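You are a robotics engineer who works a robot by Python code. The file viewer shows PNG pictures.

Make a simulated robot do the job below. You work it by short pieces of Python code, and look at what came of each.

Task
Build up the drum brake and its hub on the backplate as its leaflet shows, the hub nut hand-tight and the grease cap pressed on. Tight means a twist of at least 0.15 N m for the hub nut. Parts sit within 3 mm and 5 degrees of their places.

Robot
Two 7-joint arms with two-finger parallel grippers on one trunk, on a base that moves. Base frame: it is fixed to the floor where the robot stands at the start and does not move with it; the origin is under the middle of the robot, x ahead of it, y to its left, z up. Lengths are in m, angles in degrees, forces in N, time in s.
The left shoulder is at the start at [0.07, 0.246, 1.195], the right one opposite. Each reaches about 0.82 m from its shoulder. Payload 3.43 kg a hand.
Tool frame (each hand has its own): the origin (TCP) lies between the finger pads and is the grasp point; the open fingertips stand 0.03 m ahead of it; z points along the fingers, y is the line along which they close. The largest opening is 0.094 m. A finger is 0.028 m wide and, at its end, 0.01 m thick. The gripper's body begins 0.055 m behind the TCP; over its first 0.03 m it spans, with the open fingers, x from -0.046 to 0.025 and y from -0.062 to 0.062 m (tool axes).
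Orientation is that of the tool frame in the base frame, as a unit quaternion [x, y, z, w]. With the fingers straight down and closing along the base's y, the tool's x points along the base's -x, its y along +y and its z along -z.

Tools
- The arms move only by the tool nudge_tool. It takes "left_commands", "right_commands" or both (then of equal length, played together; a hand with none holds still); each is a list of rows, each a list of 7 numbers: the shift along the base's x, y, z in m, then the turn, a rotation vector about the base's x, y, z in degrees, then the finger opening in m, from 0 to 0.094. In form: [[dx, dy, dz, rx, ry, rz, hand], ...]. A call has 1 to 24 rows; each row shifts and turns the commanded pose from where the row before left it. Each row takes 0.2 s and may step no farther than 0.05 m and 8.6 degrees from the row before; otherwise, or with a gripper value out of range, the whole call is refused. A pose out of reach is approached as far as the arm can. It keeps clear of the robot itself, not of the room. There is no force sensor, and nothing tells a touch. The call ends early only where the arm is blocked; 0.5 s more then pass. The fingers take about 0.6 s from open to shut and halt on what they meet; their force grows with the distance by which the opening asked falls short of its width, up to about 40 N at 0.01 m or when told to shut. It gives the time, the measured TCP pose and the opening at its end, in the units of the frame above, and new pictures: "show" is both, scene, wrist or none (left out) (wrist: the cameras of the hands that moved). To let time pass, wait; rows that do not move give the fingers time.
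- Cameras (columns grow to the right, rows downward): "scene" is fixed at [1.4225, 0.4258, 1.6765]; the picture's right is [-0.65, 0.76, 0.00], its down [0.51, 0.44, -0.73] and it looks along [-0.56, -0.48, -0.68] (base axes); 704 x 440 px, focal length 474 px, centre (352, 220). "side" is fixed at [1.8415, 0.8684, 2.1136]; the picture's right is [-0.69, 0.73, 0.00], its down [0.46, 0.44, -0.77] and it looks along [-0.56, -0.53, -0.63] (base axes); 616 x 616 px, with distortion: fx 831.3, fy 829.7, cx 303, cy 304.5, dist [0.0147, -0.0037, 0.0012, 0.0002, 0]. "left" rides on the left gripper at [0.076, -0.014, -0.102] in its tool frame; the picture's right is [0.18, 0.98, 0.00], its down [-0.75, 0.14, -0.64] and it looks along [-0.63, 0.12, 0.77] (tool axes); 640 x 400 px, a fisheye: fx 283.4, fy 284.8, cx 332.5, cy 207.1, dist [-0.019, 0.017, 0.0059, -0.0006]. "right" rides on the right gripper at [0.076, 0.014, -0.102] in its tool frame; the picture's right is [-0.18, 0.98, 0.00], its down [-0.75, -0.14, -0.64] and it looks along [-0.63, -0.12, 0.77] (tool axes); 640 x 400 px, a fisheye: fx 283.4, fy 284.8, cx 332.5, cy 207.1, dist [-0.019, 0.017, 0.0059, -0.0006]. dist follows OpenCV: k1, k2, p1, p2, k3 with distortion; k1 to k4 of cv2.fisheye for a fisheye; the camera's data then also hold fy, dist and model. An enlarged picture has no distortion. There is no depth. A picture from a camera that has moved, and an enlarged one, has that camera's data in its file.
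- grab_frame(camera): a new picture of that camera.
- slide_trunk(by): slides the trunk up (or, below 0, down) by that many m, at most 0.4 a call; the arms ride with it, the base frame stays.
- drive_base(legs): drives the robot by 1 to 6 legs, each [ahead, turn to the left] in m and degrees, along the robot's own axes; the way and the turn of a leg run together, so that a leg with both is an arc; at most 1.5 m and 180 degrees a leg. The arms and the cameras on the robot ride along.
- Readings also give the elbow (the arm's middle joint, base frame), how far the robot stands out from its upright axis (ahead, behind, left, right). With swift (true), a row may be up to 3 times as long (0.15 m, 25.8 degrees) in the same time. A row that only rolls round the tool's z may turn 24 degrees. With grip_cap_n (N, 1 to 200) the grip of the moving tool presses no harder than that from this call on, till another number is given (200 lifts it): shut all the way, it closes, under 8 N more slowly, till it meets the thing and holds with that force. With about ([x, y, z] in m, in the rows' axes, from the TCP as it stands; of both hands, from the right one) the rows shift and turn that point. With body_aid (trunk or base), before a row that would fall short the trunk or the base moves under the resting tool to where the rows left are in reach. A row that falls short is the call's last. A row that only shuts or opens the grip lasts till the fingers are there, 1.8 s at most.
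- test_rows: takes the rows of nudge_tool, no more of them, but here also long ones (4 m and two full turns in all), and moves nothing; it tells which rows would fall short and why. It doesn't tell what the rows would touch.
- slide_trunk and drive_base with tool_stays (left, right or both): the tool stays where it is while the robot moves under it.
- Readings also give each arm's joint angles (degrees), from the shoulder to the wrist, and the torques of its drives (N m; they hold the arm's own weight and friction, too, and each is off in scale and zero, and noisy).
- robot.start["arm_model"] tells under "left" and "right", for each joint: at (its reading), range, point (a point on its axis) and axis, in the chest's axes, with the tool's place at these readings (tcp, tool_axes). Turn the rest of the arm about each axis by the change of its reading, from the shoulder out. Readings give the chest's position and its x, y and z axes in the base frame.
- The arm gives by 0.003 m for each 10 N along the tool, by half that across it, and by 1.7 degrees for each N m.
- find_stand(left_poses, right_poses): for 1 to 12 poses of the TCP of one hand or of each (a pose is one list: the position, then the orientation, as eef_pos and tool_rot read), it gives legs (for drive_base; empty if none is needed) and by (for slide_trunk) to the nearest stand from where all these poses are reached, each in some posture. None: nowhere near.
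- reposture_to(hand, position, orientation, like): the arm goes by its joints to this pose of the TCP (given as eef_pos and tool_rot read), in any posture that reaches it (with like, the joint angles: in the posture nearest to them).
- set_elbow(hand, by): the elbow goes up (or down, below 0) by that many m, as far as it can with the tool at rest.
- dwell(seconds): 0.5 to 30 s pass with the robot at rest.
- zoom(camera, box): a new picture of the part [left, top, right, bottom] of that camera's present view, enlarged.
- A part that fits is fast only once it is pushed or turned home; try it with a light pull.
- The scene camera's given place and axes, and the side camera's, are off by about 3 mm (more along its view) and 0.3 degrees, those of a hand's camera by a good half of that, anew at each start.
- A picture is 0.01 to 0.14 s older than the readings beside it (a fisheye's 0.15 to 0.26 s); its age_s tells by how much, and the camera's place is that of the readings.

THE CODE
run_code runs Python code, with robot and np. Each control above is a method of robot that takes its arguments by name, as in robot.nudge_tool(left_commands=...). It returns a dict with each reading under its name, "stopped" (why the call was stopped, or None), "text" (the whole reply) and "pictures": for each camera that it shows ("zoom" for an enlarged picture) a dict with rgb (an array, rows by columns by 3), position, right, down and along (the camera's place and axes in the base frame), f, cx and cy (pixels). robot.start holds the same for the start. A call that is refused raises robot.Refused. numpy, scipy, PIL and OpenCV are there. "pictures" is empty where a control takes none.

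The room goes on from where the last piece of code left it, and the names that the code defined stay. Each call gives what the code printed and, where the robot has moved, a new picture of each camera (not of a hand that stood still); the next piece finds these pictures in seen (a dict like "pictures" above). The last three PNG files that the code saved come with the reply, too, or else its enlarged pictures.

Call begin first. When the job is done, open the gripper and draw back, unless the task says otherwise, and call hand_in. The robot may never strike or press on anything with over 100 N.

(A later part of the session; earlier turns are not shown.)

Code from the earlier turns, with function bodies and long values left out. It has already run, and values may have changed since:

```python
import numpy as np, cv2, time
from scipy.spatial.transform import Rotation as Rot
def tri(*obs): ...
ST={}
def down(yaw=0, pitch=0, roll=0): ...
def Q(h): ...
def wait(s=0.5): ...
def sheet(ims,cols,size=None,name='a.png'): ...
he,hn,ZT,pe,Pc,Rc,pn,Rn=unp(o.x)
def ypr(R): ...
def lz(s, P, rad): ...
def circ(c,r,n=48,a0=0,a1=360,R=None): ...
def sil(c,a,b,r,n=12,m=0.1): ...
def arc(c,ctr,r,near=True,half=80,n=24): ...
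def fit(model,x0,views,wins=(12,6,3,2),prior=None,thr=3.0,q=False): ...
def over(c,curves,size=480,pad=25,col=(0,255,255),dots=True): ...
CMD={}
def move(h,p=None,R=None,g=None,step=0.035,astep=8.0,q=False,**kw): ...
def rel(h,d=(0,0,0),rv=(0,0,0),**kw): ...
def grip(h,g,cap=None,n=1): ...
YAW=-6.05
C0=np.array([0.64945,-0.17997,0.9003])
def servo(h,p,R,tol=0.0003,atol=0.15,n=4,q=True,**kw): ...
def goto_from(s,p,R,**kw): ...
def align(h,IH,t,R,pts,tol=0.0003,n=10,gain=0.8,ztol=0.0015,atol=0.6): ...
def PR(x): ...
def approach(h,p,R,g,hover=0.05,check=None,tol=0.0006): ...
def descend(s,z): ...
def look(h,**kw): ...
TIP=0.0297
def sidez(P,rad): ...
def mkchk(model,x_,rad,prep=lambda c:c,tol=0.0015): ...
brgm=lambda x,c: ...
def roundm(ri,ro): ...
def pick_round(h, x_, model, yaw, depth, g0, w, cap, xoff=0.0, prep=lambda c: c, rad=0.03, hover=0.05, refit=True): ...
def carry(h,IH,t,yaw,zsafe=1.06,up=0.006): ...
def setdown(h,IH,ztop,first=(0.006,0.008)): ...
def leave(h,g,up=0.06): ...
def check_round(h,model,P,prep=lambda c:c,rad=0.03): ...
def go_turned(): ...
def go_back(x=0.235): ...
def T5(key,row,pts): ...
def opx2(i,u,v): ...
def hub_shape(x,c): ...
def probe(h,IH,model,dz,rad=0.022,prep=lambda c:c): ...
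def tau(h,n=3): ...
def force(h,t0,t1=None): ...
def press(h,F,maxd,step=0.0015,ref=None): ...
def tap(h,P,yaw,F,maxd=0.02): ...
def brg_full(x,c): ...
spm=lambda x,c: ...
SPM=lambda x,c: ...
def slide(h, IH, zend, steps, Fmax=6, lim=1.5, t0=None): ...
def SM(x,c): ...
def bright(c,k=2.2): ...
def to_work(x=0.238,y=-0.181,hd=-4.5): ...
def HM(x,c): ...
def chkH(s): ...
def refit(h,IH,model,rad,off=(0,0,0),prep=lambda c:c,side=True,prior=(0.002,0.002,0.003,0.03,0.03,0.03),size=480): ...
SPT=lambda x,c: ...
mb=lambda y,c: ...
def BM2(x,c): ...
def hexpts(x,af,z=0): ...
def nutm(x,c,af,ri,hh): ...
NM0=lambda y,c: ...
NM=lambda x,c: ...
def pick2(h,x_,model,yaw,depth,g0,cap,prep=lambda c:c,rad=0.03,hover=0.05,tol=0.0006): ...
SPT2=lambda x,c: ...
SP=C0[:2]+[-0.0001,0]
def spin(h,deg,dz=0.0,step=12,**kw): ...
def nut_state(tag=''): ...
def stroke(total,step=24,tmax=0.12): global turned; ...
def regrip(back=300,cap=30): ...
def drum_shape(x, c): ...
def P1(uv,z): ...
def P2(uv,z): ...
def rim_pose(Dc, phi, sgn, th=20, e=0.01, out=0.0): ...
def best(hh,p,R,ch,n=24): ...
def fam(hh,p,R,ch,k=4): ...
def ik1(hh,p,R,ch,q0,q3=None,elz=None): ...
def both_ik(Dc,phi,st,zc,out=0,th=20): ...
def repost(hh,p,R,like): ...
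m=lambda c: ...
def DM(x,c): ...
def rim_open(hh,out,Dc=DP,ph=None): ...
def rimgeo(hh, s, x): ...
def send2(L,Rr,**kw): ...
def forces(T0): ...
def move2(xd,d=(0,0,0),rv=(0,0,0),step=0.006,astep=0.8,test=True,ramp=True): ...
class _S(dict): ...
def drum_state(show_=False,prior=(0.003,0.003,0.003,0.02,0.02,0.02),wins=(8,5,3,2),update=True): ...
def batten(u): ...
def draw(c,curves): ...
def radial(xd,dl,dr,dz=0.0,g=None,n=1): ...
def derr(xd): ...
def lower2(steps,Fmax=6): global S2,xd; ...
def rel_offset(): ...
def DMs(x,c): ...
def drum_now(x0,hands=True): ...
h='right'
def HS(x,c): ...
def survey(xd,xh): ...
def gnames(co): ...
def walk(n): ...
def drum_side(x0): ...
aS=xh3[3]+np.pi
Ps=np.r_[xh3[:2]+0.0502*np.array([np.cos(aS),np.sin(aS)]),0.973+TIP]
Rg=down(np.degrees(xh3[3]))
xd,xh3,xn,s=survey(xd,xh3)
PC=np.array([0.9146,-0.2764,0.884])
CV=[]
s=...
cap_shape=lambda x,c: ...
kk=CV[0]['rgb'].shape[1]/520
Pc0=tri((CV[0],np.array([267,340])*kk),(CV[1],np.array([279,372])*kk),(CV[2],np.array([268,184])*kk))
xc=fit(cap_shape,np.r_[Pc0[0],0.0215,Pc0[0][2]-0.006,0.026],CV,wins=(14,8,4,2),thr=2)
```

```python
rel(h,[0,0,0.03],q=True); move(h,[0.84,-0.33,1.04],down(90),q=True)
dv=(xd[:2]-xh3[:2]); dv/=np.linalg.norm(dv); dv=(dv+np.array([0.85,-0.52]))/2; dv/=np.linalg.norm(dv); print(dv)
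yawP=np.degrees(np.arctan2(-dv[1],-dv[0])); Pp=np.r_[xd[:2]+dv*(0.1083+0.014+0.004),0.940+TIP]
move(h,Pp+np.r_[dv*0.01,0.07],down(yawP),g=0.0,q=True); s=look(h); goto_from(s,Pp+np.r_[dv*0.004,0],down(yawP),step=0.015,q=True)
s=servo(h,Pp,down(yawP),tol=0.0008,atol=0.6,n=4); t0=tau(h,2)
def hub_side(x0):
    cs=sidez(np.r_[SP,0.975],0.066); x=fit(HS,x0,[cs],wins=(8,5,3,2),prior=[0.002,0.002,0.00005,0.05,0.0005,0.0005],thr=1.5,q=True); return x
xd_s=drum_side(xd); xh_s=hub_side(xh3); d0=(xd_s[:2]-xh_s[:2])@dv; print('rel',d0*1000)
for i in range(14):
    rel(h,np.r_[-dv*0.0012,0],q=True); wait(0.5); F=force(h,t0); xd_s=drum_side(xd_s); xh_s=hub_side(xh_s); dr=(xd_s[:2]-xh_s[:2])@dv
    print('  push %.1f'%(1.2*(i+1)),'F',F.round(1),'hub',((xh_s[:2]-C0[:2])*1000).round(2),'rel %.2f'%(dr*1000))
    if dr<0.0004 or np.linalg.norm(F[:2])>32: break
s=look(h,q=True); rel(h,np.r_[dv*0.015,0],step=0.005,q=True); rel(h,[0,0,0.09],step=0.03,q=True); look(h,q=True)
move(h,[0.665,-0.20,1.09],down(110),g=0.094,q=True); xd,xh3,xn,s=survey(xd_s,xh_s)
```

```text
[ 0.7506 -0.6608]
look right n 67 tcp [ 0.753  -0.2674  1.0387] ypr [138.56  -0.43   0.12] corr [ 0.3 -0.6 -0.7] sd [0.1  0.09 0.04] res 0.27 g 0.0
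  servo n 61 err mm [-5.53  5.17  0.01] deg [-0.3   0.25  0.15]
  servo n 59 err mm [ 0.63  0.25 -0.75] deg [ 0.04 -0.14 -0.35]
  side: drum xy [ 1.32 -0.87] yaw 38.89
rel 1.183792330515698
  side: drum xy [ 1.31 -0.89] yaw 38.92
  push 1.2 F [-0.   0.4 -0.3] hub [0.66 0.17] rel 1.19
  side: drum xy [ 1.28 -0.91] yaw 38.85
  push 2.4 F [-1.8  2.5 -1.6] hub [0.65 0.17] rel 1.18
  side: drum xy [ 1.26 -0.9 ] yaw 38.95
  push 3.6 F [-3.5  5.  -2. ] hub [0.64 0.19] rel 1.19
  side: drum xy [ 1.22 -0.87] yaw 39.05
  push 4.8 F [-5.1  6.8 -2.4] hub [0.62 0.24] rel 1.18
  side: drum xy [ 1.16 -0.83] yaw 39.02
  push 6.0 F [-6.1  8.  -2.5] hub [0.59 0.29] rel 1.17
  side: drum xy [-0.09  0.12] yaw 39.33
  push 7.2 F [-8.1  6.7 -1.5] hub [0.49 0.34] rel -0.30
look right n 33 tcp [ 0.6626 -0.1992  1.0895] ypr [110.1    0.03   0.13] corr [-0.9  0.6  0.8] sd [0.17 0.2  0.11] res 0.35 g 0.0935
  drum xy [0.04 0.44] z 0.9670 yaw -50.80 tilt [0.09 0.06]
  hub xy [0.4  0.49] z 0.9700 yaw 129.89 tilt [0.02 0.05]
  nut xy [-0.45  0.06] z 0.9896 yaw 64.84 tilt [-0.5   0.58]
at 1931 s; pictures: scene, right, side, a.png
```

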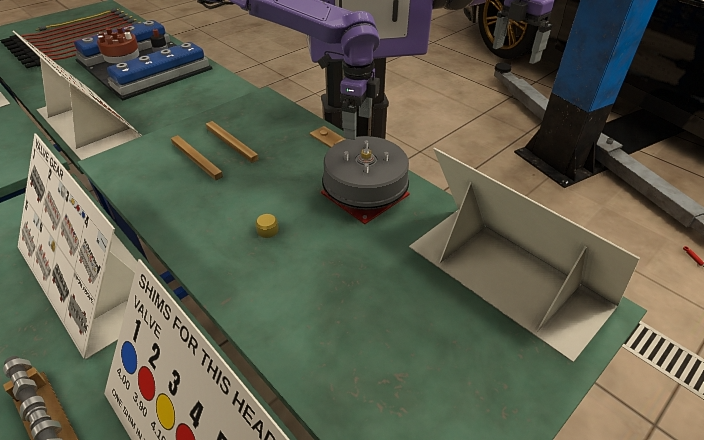

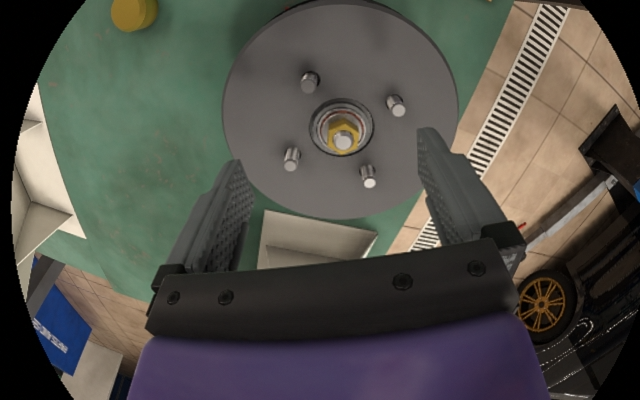

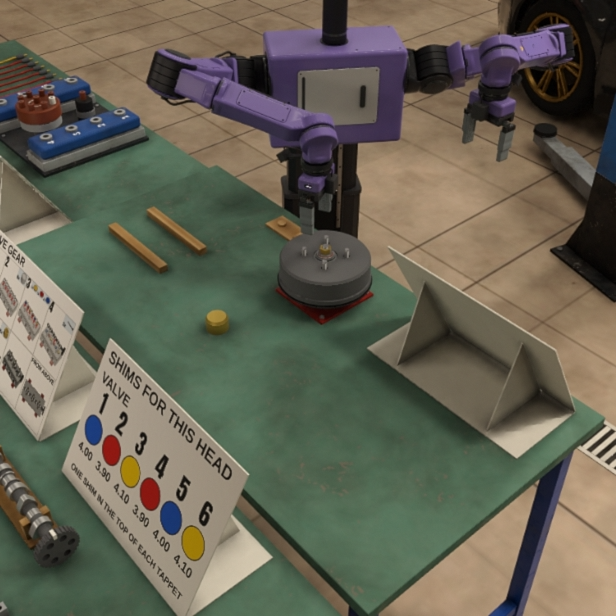

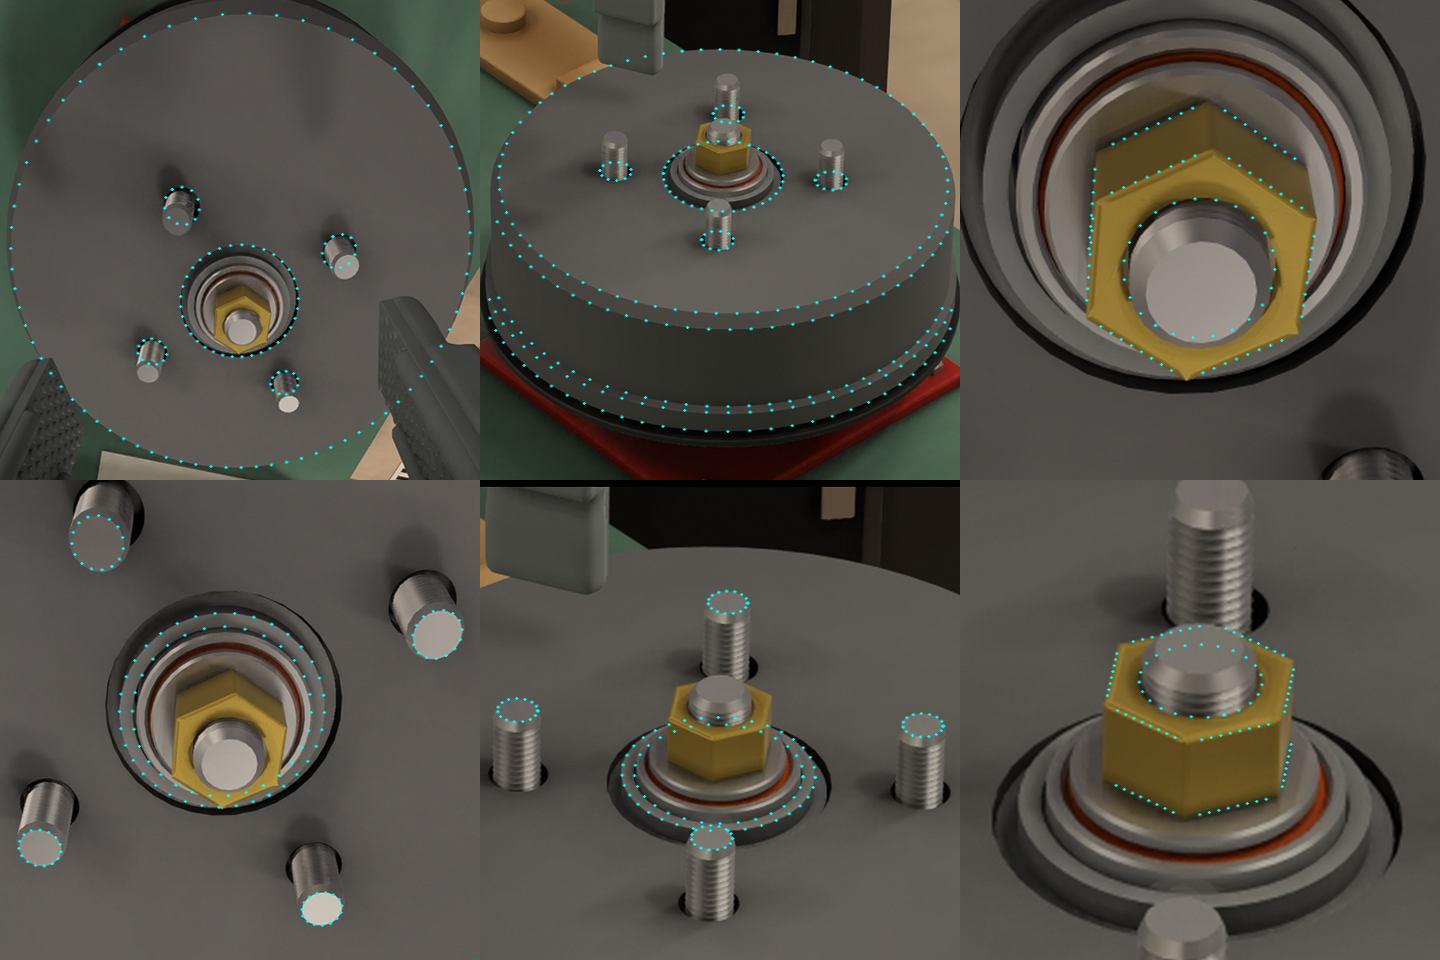

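```python
import inspect
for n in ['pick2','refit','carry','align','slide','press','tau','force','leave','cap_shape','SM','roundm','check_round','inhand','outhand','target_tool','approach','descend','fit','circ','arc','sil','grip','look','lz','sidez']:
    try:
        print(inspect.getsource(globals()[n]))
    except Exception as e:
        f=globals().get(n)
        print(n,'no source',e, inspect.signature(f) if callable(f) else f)
print(xc, xh3, xd)
```

```text
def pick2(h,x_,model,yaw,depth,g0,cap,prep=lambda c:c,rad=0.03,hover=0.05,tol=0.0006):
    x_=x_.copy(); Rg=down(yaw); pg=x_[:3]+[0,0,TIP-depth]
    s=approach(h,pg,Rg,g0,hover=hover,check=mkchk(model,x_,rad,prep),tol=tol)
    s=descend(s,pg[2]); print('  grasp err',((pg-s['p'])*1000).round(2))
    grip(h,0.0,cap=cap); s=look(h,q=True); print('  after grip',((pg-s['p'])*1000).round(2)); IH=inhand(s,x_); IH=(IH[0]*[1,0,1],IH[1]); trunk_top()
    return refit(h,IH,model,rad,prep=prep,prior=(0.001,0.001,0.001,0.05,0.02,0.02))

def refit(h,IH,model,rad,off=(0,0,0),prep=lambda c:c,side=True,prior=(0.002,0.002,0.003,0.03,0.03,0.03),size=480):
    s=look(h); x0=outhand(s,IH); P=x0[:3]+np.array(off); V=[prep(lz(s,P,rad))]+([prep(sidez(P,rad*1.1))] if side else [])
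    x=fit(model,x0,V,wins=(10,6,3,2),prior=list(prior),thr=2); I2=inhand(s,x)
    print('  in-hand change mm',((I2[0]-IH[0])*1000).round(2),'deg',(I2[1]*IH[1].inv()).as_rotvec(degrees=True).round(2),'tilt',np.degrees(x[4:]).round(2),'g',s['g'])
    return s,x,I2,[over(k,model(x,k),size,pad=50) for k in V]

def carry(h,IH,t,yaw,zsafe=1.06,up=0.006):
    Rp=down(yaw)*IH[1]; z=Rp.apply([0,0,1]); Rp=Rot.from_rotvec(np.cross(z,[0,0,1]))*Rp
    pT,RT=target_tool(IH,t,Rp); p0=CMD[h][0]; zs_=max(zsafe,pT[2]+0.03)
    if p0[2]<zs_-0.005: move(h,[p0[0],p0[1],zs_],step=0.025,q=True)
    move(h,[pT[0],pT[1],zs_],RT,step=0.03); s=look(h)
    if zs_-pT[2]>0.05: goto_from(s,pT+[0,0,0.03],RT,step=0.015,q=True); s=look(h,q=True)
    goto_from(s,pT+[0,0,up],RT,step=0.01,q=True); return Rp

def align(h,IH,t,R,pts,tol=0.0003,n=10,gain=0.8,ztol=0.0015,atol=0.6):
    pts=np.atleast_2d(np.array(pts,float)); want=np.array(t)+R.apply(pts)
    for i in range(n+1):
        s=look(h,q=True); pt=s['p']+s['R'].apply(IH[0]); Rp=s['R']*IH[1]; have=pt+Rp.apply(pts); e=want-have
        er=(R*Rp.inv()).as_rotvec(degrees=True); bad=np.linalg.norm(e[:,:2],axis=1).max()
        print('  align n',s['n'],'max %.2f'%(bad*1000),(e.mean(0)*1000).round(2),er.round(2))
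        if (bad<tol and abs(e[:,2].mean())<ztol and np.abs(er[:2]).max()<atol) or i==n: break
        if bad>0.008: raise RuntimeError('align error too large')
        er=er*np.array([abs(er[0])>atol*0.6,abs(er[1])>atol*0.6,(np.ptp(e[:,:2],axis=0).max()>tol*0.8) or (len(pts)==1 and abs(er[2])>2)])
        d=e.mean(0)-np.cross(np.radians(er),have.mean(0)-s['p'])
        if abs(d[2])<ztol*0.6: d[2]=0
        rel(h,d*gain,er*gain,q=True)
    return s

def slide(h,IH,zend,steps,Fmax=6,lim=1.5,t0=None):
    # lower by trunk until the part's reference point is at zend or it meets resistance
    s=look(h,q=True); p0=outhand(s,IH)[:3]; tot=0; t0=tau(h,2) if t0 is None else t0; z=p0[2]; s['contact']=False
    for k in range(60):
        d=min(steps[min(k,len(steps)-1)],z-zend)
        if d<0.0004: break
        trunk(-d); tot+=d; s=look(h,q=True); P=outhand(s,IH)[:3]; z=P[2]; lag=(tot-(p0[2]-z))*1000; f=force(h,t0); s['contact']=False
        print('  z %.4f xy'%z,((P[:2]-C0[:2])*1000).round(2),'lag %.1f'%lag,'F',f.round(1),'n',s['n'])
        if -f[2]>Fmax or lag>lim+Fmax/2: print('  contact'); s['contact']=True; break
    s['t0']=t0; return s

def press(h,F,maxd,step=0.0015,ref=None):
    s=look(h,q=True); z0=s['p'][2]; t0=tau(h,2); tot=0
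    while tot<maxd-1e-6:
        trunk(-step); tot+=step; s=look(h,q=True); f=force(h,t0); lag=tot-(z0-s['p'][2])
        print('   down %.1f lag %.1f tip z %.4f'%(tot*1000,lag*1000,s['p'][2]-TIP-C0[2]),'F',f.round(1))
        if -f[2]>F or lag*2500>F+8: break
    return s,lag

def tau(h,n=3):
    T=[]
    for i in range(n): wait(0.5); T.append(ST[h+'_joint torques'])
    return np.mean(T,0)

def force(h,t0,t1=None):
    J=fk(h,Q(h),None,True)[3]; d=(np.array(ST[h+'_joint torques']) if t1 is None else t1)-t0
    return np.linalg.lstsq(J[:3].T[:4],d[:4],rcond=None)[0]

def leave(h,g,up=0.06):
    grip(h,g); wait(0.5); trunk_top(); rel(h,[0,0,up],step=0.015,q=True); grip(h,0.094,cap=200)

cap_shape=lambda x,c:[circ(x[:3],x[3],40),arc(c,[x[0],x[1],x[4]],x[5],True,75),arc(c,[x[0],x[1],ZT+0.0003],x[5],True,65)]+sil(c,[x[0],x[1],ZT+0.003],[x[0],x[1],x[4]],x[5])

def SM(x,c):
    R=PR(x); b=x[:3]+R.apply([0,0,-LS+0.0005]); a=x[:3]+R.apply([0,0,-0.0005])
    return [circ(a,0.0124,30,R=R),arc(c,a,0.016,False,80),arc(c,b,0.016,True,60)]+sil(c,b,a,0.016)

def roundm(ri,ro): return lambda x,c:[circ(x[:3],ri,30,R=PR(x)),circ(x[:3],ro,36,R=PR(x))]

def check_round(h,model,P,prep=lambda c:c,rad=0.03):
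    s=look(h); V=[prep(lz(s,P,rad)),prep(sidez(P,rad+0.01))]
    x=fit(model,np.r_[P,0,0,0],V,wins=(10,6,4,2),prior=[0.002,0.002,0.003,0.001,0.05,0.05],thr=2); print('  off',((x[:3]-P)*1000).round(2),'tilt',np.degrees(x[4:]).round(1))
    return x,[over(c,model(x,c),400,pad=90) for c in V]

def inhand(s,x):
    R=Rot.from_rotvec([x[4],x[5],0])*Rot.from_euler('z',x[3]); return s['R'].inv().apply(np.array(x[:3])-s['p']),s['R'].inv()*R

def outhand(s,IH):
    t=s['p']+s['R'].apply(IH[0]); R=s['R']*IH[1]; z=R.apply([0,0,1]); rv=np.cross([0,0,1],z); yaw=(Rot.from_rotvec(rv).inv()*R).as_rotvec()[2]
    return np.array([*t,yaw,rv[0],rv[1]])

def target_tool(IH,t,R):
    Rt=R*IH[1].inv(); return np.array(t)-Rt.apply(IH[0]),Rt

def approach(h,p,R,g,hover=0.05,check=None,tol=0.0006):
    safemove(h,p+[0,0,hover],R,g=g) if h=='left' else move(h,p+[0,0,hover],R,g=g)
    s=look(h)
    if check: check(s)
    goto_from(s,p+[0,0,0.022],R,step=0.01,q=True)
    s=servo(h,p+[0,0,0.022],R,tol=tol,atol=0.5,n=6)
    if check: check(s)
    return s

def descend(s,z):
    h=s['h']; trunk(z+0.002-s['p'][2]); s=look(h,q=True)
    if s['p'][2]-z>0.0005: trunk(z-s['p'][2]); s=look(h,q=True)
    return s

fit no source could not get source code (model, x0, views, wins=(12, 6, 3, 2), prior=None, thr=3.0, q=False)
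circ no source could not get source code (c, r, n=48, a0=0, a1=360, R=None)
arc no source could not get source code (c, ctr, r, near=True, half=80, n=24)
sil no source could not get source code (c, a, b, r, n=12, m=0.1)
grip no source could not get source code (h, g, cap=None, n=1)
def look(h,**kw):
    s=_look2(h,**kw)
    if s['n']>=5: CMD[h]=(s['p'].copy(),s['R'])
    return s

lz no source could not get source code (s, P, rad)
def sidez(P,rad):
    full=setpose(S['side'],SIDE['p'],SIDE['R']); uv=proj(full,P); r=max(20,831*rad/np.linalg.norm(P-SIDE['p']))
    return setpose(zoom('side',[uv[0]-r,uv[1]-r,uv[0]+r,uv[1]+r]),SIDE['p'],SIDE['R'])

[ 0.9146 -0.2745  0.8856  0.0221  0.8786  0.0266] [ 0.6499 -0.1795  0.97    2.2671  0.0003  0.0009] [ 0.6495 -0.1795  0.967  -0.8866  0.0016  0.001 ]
at 1931 s; pictures: none, as the robot has not moved
```

```python
h='right'
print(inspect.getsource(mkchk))
s=look(h); print(s['p'],ypr(s['R']),Q(h))
print(CMD[h][0])
move(h,[0.90,-0.275,1.09],down(85),step=0.03)
s=look(h); print(s['p'],ypr(s['R']),Q(h))
V=[lz(s,xc[:3]-[0,0,0.015],0.045),sidez(xc[:3]-[0,0,0.015],0.045)]
x=fit(cap_shape,xc,V,wins=(10,6,3,2),prior=[0.003,0.003,0.002,0.001,0.002,0.001],thr=2); print(x)
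sheet([over(k,cap_shape(x,k),600,pad=60) for k in V])
```

```text
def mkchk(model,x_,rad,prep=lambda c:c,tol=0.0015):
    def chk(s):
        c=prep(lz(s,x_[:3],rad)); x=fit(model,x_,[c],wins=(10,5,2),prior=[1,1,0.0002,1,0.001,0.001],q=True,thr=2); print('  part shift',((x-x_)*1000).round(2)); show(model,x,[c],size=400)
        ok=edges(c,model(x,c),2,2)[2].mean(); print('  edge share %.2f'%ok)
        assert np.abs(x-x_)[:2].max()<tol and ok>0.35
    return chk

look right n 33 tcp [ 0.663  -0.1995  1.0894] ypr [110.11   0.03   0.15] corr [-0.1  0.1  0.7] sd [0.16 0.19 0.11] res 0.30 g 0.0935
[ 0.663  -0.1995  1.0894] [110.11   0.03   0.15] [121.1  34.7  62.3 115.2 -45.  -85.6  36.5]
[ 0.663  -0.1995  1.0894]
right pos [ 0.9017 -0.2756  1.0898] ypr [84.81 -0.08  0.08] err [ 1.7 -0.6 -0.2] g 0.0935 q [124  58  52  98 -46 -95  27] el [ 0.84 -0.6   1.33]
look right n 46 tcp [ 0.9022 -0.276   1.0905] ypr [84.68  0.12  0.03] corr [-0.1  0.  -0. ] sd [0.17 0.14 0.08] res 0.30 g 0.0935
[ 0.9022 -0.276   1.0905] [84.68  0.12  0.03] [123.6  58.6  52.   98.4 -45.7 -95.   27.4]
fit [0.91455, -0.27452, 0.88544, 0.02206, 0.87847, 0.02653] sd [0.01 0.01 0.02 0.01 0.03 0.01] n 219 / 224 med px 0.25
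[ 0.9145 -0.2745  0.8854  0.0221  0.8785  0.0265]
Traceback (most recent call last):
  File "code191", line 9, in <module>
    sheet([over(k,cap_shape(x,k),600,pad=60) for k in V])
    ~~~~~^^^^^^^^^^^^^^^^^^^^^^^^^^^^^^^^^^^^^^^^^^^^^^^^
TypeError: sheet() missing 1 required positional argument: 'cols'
at 1934 s; pictures: scene, right, side
```

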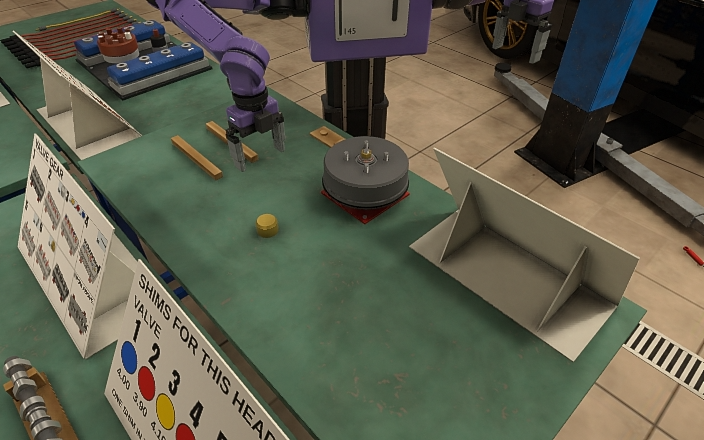

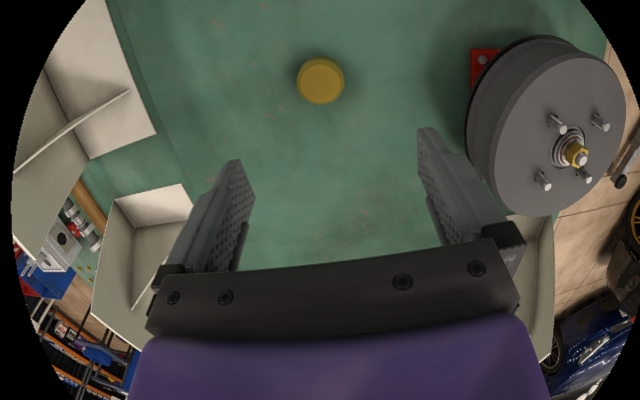

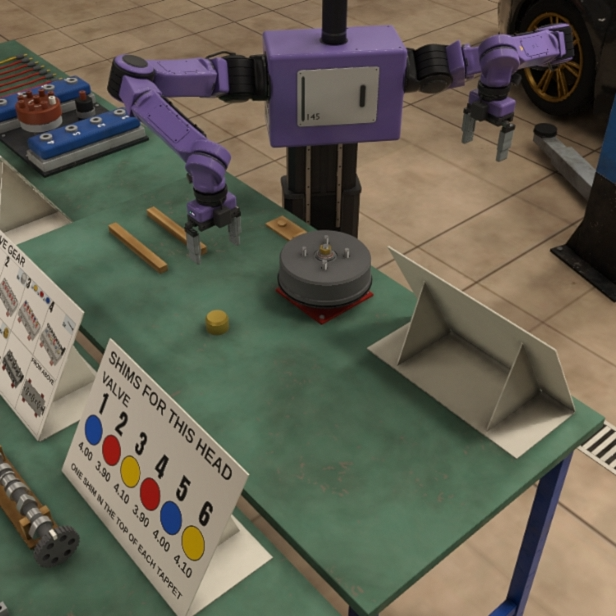

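```python
xc=x.copy()
HC=xc[2]-ZT
def CM(x,c):
    R=PR(x); a=x[:3]+R.apply([0,0,-0.007]); b=x[:3]+R.apply([0,0,-HC+0.0003]); b2=x[:3]+R.apply([0,0,-HC+0.003])
    return [circ(x[:3],0.02206,40,R=R),arc(c,a,0.02653,True,75),arc(c,b,0.02653,True,65)]+sil(c,b2,a,0.02653)
xc6=np.r_[xc[:3],0,0,0]
sheet([over(k,CM(xc6,k),600,pad=60) for k in V],2)
print([ (j['range']) for j in robot.start['arm_model']['right']['joints']] if 'joints' in robot.start['arm_model']['right'] else robot.start['arm_model']['right'])
print(ST.keys())
```

```text
{'at': [171.49, 63.53, 30.26, 126.82, -22.76, -108.22, 80.26], 'range': [[-66.0, 170.0], [-23.0, 147.0], [-147.0, 147.0], [2.0, 144.0], [-164.0, 164.0], [-164.0, 164.0], [-172.0, 172.0]], 'point': [[0.0606, -0.177, -0.0008], [0.0606, -0.2462, -0.0008], [0.066, -0.3239, 0.0375], [0.1059, -0.4987, 0.1367], [0.1984, -0.4393, 0.1525], [0.3571, -0.2764, 0.1516], [0.358, -0.2764, 0.0966]], 'axis': [[0.0, -1.0, 0.0001], [0.9901, 0.0, -0.1402], [0.0625, -0.8951, 0.4414], [-0.3905, 0.3851, 0.8362], [0.6978, 0.7163, -0.004], [0.862, -0.1442, -0.4859], [0.0166, 0.0002, -0.9999]], 'slides': [False, False, False, False, False, False, False], 'tcp': [0.3603, -0.2763, -0.0384], 'tool_axes': [[-0.9999, -0.0026, -0.0166], [-0.0026, 1.0, 0.0002], [0.0166, 0.0002, -0.9999]]}
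dict_keys(['stopped', 'clock', 'left_eef_pos', 'left_tool_rot', 'left_grip_width', 'left_joint angles', 'left_joint torques', 'left_elbow', 'right_eef_pos', 'right_tool_rot', 'right_grip_width', 'right_joint angles', 'right_joint torques', 'right_elbow', 'trunk travel left (down, up)', 'robot x, y, heading', 'stands out', 'chest position', 'chest axes', 'arm_model', "left joints allow a turn about the tool's z of", "right joints allow a turn about the tool's z of", 'right hand out of reach, approached as far as the arm can'])
at 1934 s; pictures: a.png
```

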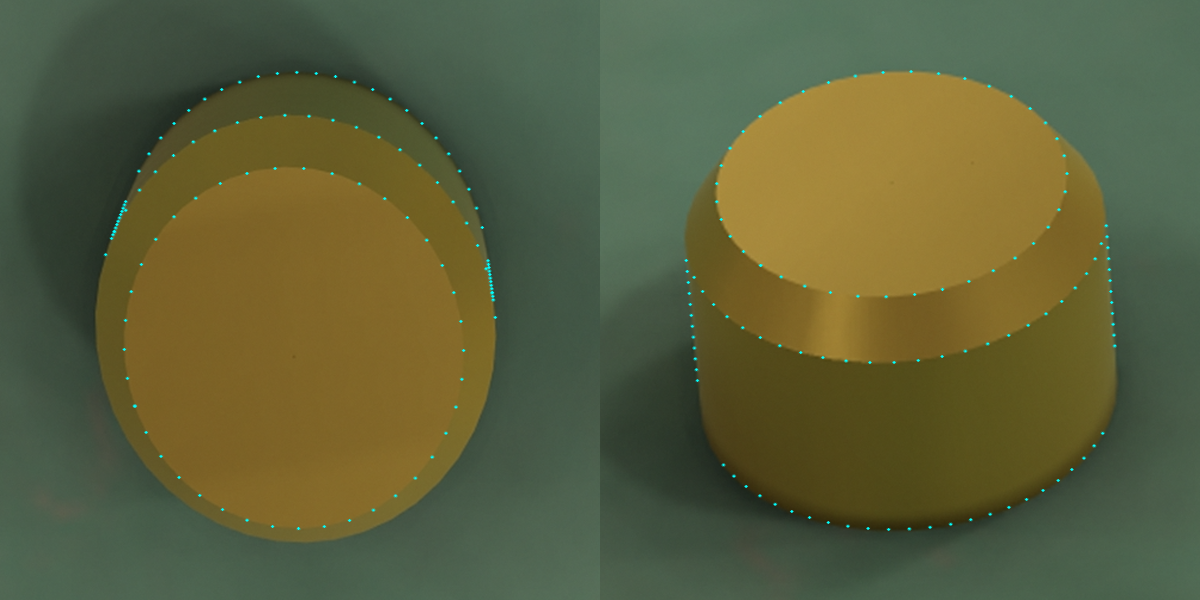

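```python
s,x,IHc,ims=pick2(h,xc6,CM,85,0.025,0.072,30,rad=0.04,hover=0.05,tol=0.0006)
print(x,IHc[0],s['p'])
sheet(ims,2)
```

```text
right pos [ 0.9094 -0.2715  0.9395] ypr [85.22  0.01 -0.16] err [-5.1  3.  -0.6] g 0.0715 q [104  54  51  92 -62 -73  19] el [ 0.85 -0.56  1.28]
look right n 18 tcp [ 0.911  -0.272   0.9392] ypr [85.19 -0.03 -0.1 ] corr [ 0.8  0.  -0.8] sd [0.11 0.11 0.05] res 0.34 g 0.0715
  part shift [ 0.01  0.   -0.26  9.2  -0.53 -0.31]
  edge share 0.96
  servo n 12 err mm [-1.47  0.57 -0.77] deg [ 0.02  0.12 -0.2 ]
  servo n 12 err mm [-0.95 -0.28 -0.71] deg [-0.03  0.11  0.33]
  servo n 11 err mm [-0.17  0.26  1.49] deg [0.01 0.12 0.31]
  servo n 12 err mm [ 0.02 -0.62  0.5 ] deg [-0.04 -0.59 -0.17]
  servo n 12 err mm [ 1.02  0.09 -0.17] deg [-0.    0.09 -0.2 ]
  servo n 12 err mm [-0.47  0.07 -0.14] deg [ 0.03  0.12 -0.18]
  part shift [-0.06 -0.09  0.02  4.06 -0.5  -0.13]
  edge share 0.96
  grasp err [-0.66 -0.07  0.01]
right grip 0.0519
  after grip [-0.23  0.17  0.47]
look right n 11 tcp [ 0.9152 -0.2749  0.9172] ypr [85.2  -0.02 -0.08] corr [-0.   0.2  0.9] sd [0.11 0.11 0.06] res 0.34 g 0.0519
fit [0.91537, -0.27458, 0.91277, -0.00153, -0.00037, -0.00125] sd [ 0.01  0.01  0.02 27.54  0.64  0.73] n 177 / 224 med px 0.27
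  in-hand change mm [-0.17 -0.09  0.21] deg [0.06 0.01 0.09] tilt [-0.02 -0.07] g 0.0519
[ 0.9154 -0.2746  0.9128 -0.0015 -0.0004 -0.0012] [-0.0003 -0.0001  0.0044] [ 0.9152 -0.2749  0.9172]
at 1948 s; pictures: scene, right, left, side, a.png
```

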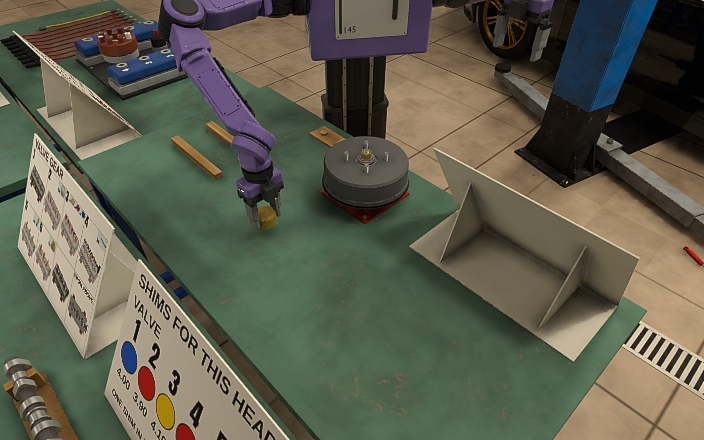

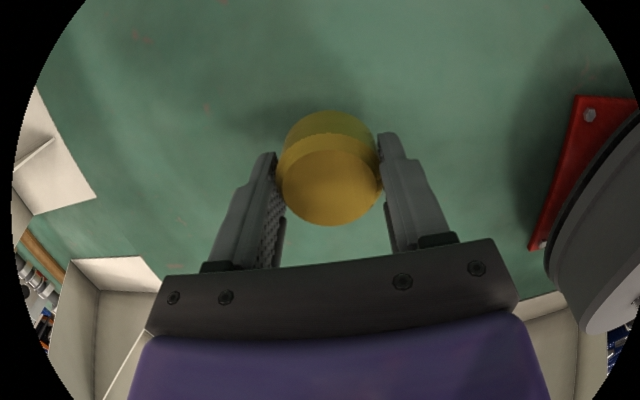

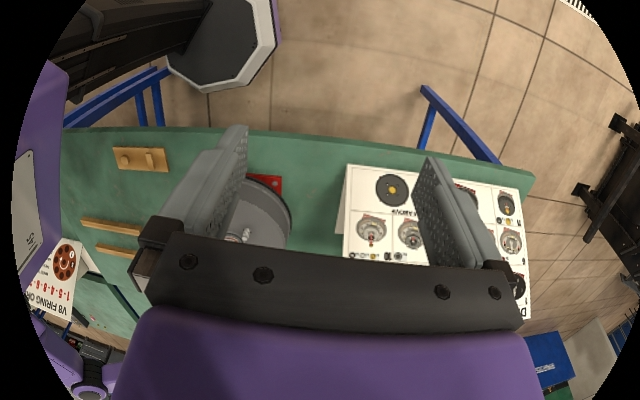

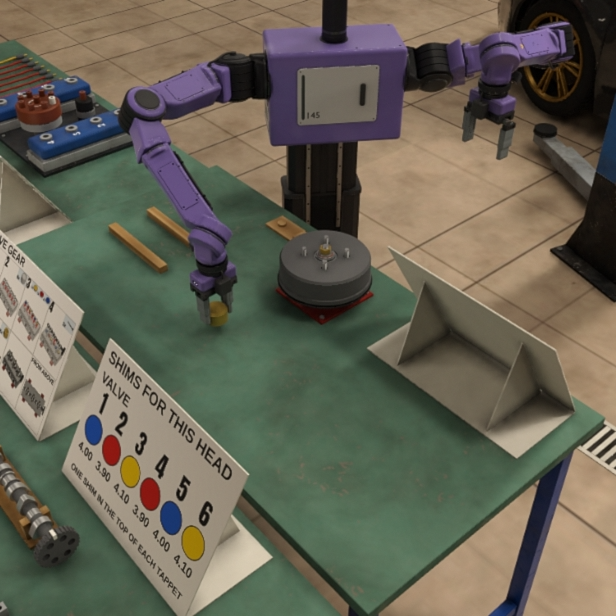

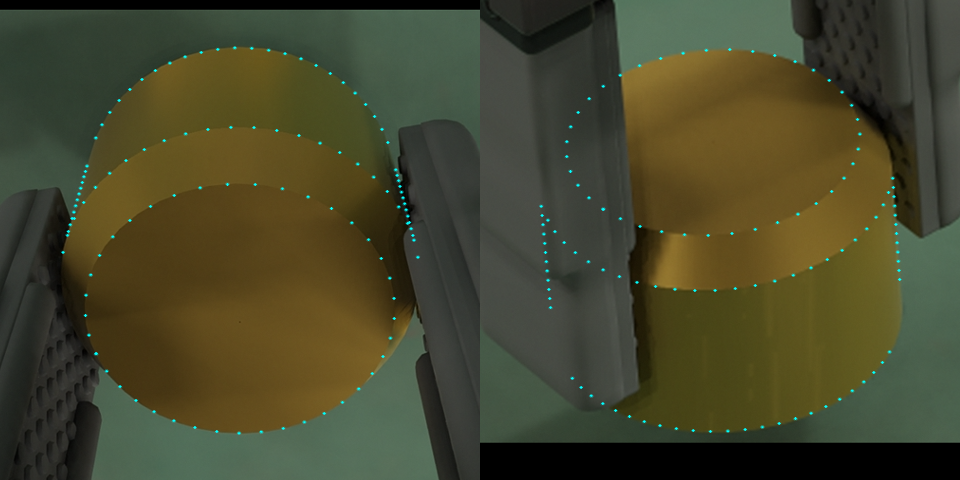

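```python
tc=np.array([xh3[0],xh3[1],1.000])
Rp=carry(h,IHc,tc,85,zsafe=1.09,up=0.040)
s,x,IHc,ims=refit(h,IHc,CM,0.05,off=(0,0,-0.02),prior=(0.001,0.001,0.001,0.001,0.02,0.02))
print(x,((x[:2]-tc[:2])*1000).round(2),Q(h))
sheet(ims,2)
```

```text
right pos [ 0.6479 -0.1798  1.0897] ypr [84.65  0.25 -0.07] err [-1.8 -0.  -0.3] g 0.0519 q [123  28  60 112 -44 -81  61] el [ 0.79 -0.46  1.39]
look right n 22 tcp [ 0.6481 -0.1794  1.0907] ypr [84.64  0.16  0.07] corr [-0.2  0.9  0.8] sd [0.18 0.22 0.13] res 0.26 g 0.0519
look right n 29 tcp [ 0.6495 -0.1797  1.0447] ypr [85.2  -0.3  -0.34] corr [-0.3  0.4  0. ] sd [0.13 0.16 0.11] res 0.21 g 0.0519
fit [0.64962, -0.1796, 1.04068, -0.00143, -0.00511, -0.00623] sd [0.02 0.02 0.02 1.   0.74 0.84] n 176 / 224 med px 0.42
  in-hand change mm [ 0.16  0.02 -0.4 ] deg [ 0.05 -0.03  0.  ] tilt [-0.29 -0.36] g 0.0519
[ 0.6496 -0.1796  1.0407 -0.0014 -0.0051 -0.0062] [-0.23 -0.12] [117.2  27.   57.9 111.3 -50.9 -77.   60.8]
at 1956 s; pictures: scene, right, side, a.png
```

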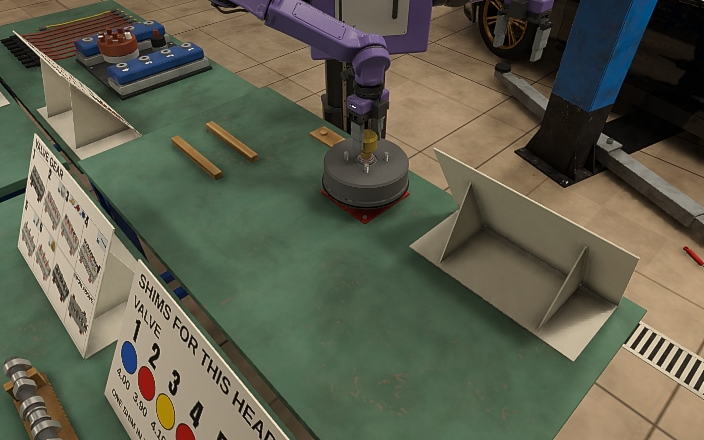

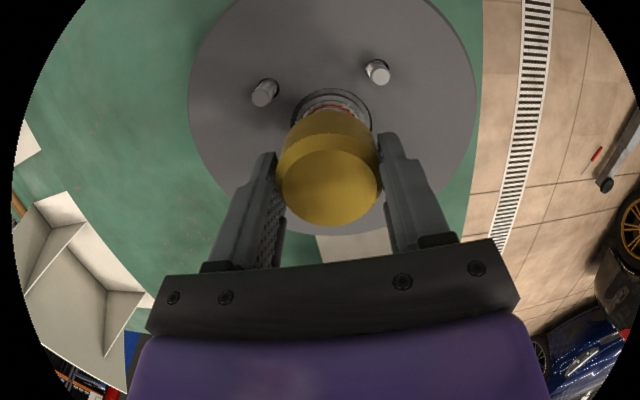

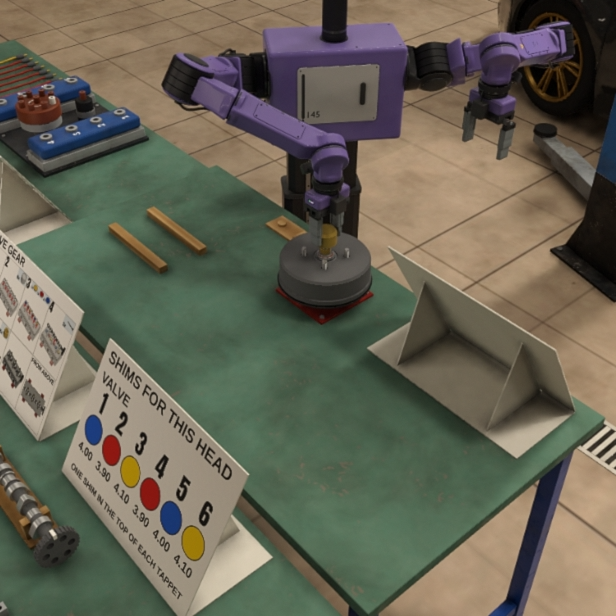

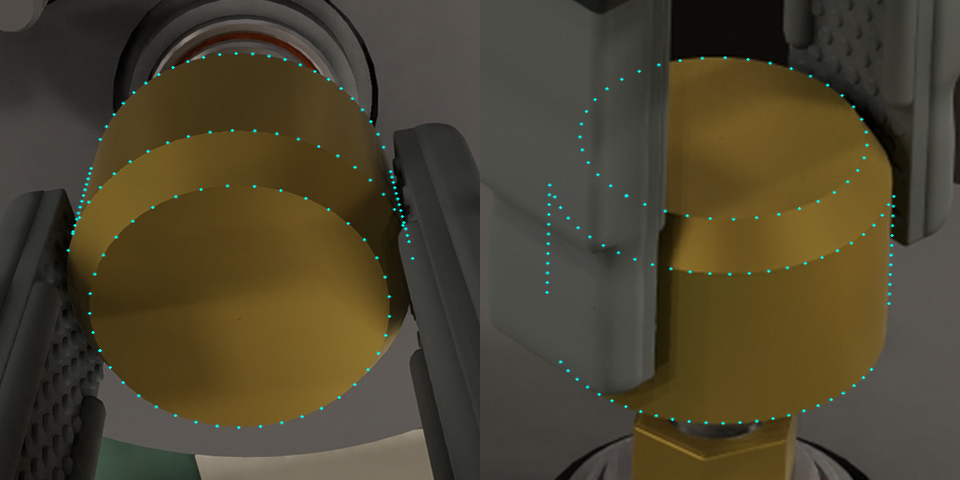

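```python
s=slide(h,IHc,1.013,[0.008,0.008,0.006],Fmax=5)
s=align(h,IHc,[tc[0],tc[1],1.013],Rp,[[0,0,-HC]],tol=0.00025,n=10,atol=0.5)
s,x,IHc,ims=refit(h,IHc,CM,0.05,off=(0,0,-0.02),prior=(0.001,0.001,0.001,0.001,0.02,0.02))
m=x[:3]+PR(x).apply([0,0,-HC]); print('mouth',m,((m[:2]-tc[:2])*1000).round(2))
sheet(ims,2)
```

```text
z 1.0329 xy [0.1  0.39] lag 0.3 F [-0.5  1.  -0.7] n 31
  z 1.0246 xy [0.6  0.42] lag -0.1 F [-0.4  1.7 -1.5] n 31
  z 1.0185 xy [0.47 0.61] lag -0.1 F [-0.3  0.3  0.1] n 29
  z 1.0134 xy [0.48 0.77] lag 0.2 F [-0.3  0.7 -0.6] n 30
  align n 30 max 0.27 [-0.26 -0.08 -0.29] [ 0.33  0.36 -0.2 ]
  align n 29 max 0.52 [ 0.48  0.19 -0.47] [-0.06  0.04  0.31]
  align n 30 max 0.36 [ 0.06  0.35 -0.6 ] [-0.04  0.03  0.29]
  align n 30 max 0.39 [-0.16  0.36 -0.1 ] [-0.04  0.03  0.29]
  align n 30 max 0.56 [ 0.24 -0.5   0.51] [-0.04  0.03  0.3 ]
  align n 29 max 0.39 [-0.21 -0.32  0.06] [-0.05  0.05  0.3 ]
  align n 28 max 0.33 [-0.23 -0.24  0.11] [-0.06  0.05  0.29]
  align n 30 max 0.46 [0.45 0.12 0.41] [-0.04  0.05  0.3 ]
  align n 28 max 0.63 [-0.27  0.57 -0.27] [-0.06  0.02  0.3 ]
  align n 30 max 0.59 [ 0.43 -0.41  0.4 ] [-0.05  0.05  0.29]
  align n 29 max 0.33 [-0.29  0.15 -0.34] [-0.06  0.04  0.29]
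look right n 30 tcp [ 0.65   -0.1799  1.0174] ypr [84.72  0.02  0.  ] corr [-0.2 -0.4 -0.1] sd [0.11 0.15 0.11] res 0.33 g 0.0519
fit [0.65007, -0.1797, 1.0133, -0.0099, -0.00047, -0.00101] sd [0.02 0.02 0.02 1.   0.73 0.86] n 172 / 224 med px 0.35
  in-hand change mm [0.   0.01 0.03] deg [0.02 0.08 0.  ] tilt [-0.03 -0.06] g 0.0519
mouth [ 0.6501 -0.1797  0.9782] [ 0.25 -0.23]
at 1974 s; pictures: scene, right, left, side, a.png
```

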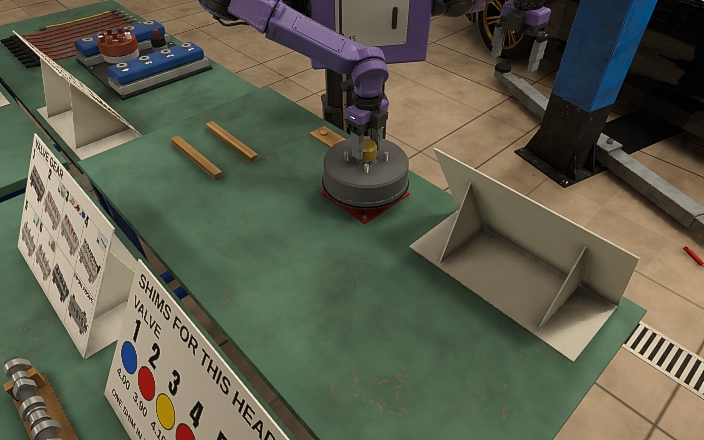

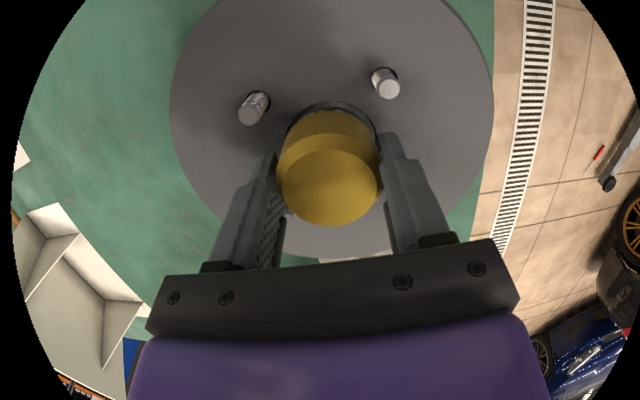

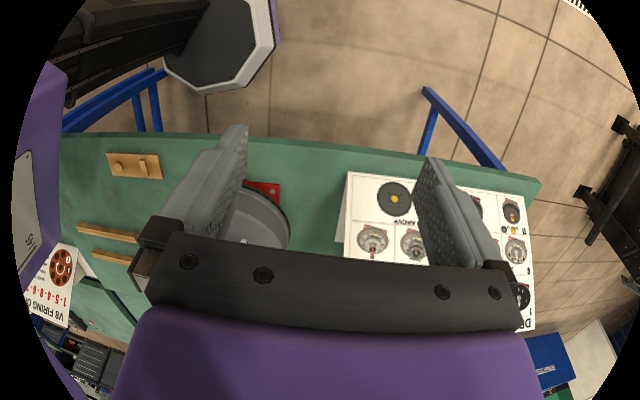

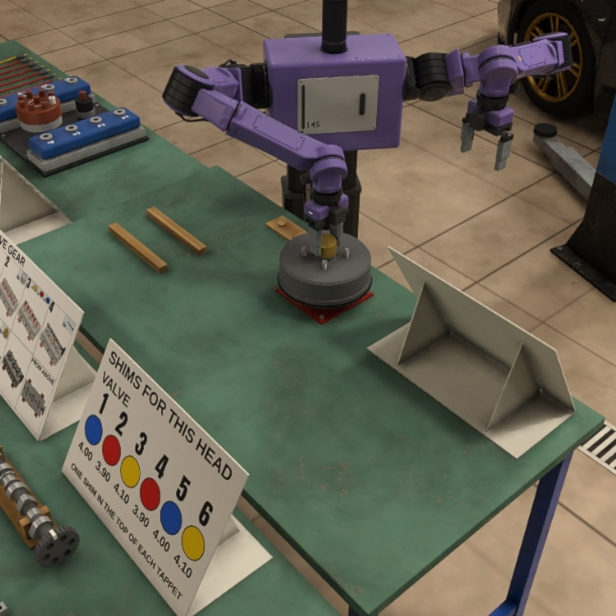

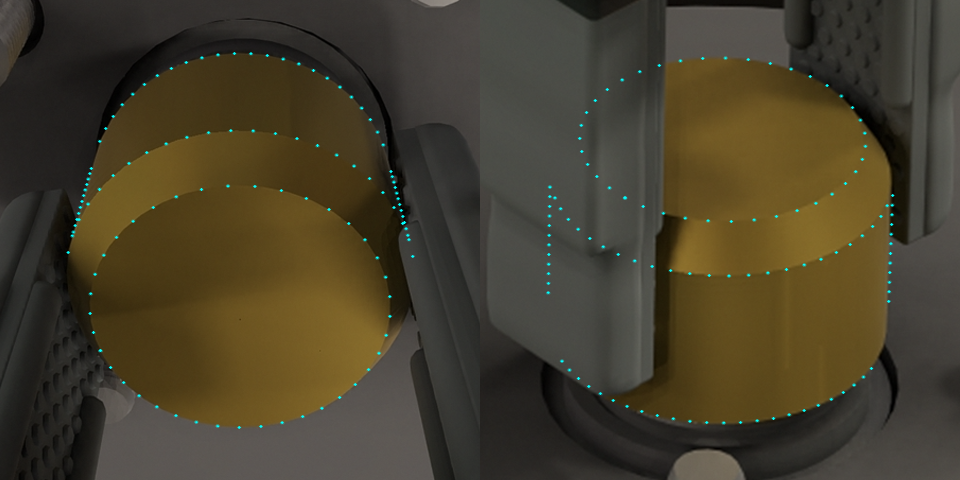

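```python
s=slide(h,IHc,0.998,[0.004,0.002,0.0015,0.0012],Fmax=8)
t0c=s['t0']
s,x,IH2,ims=refit(h,IHc,CM,0.05,off=(0,0,-0.02),prior=(0.001,0.001,0.002,0.001,0.03,0.03))
m=x[:3]+PR(x).apply([0,0,-HC]); print('mouth',m,((m[:2]-tc[:2])*1000).round(2))
sheet(ims,2)
```

```text
z 1.0090 xy [0.65 0.41] lag -0.5 F [-0.4  0.5 -0.7] n 29
  z 1.0074 xy [0.68 0.71] lag 0.0 F [ 0.1 -0.8  0.9] n 29
  z 1.0056 xy [ 0.72 -0.18] lag -0.3 F [ 0.5 -1.1  0.7] n 29
  z 1.0049 xy [ 0.66 -0.11] lag 0.1 F [-0.  -1.4 -1.2] n 29
  z 1.0048 xy [ 0.58 -0.06] lag 1.3 F [-0.5  0.  -3.1] n 29
  z 1.0048 xy [ 0.64 -0.21] lag 2.5 F [-0.5 -0.3 -6.8] n 29
  z 1.0004 xy [0.59 0.33] lag -0.7 F [ 0.4 -1.1  1.2] n 27
  z 0.9999 xy [0.53 0.19] lag 0.0 F [-0.3  0.4 -2.1] n 28
  z 0.9999 xy [0.5  0.23] lag 1.2 F [-0.1 -0.1 -3.1] n 28
  z 1.0000 xy [0.55 0.22] lag 2.5 F [-0.4 -0.2 -5.1] n 28
  z 1.0001 xy [0.29 0.41] lag 3.8 F [-0.2 -0.5 -9.7] n 28
  contact
look right n 28 tcp [ 0.6497 -0.1797  1.0043] ypr [84.71  0.04 -0.06] corr [0.1 0.2 0.3] sd [0.13 0.14 0.14] res 0.20 g 0.0519
fit [0.64979, -0.17954, 1.0003, -0.00995, -0.00055, -0.00049] sd [0.02 0.02 0.02 1.   0.71 0.85] n 169 / 224 med px 0.35
  in-hand change mm [ 0.02 -0.   -0.11] deg [-0.09  0.03 -0.  ] tilt [-0.03 -0.03] g 0.0519
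mouth [ 0.6498 -0.1796  0.9652] [-0.04 -0.08]
at 1989 s; pictures: scene, right, left, side, a.png
```

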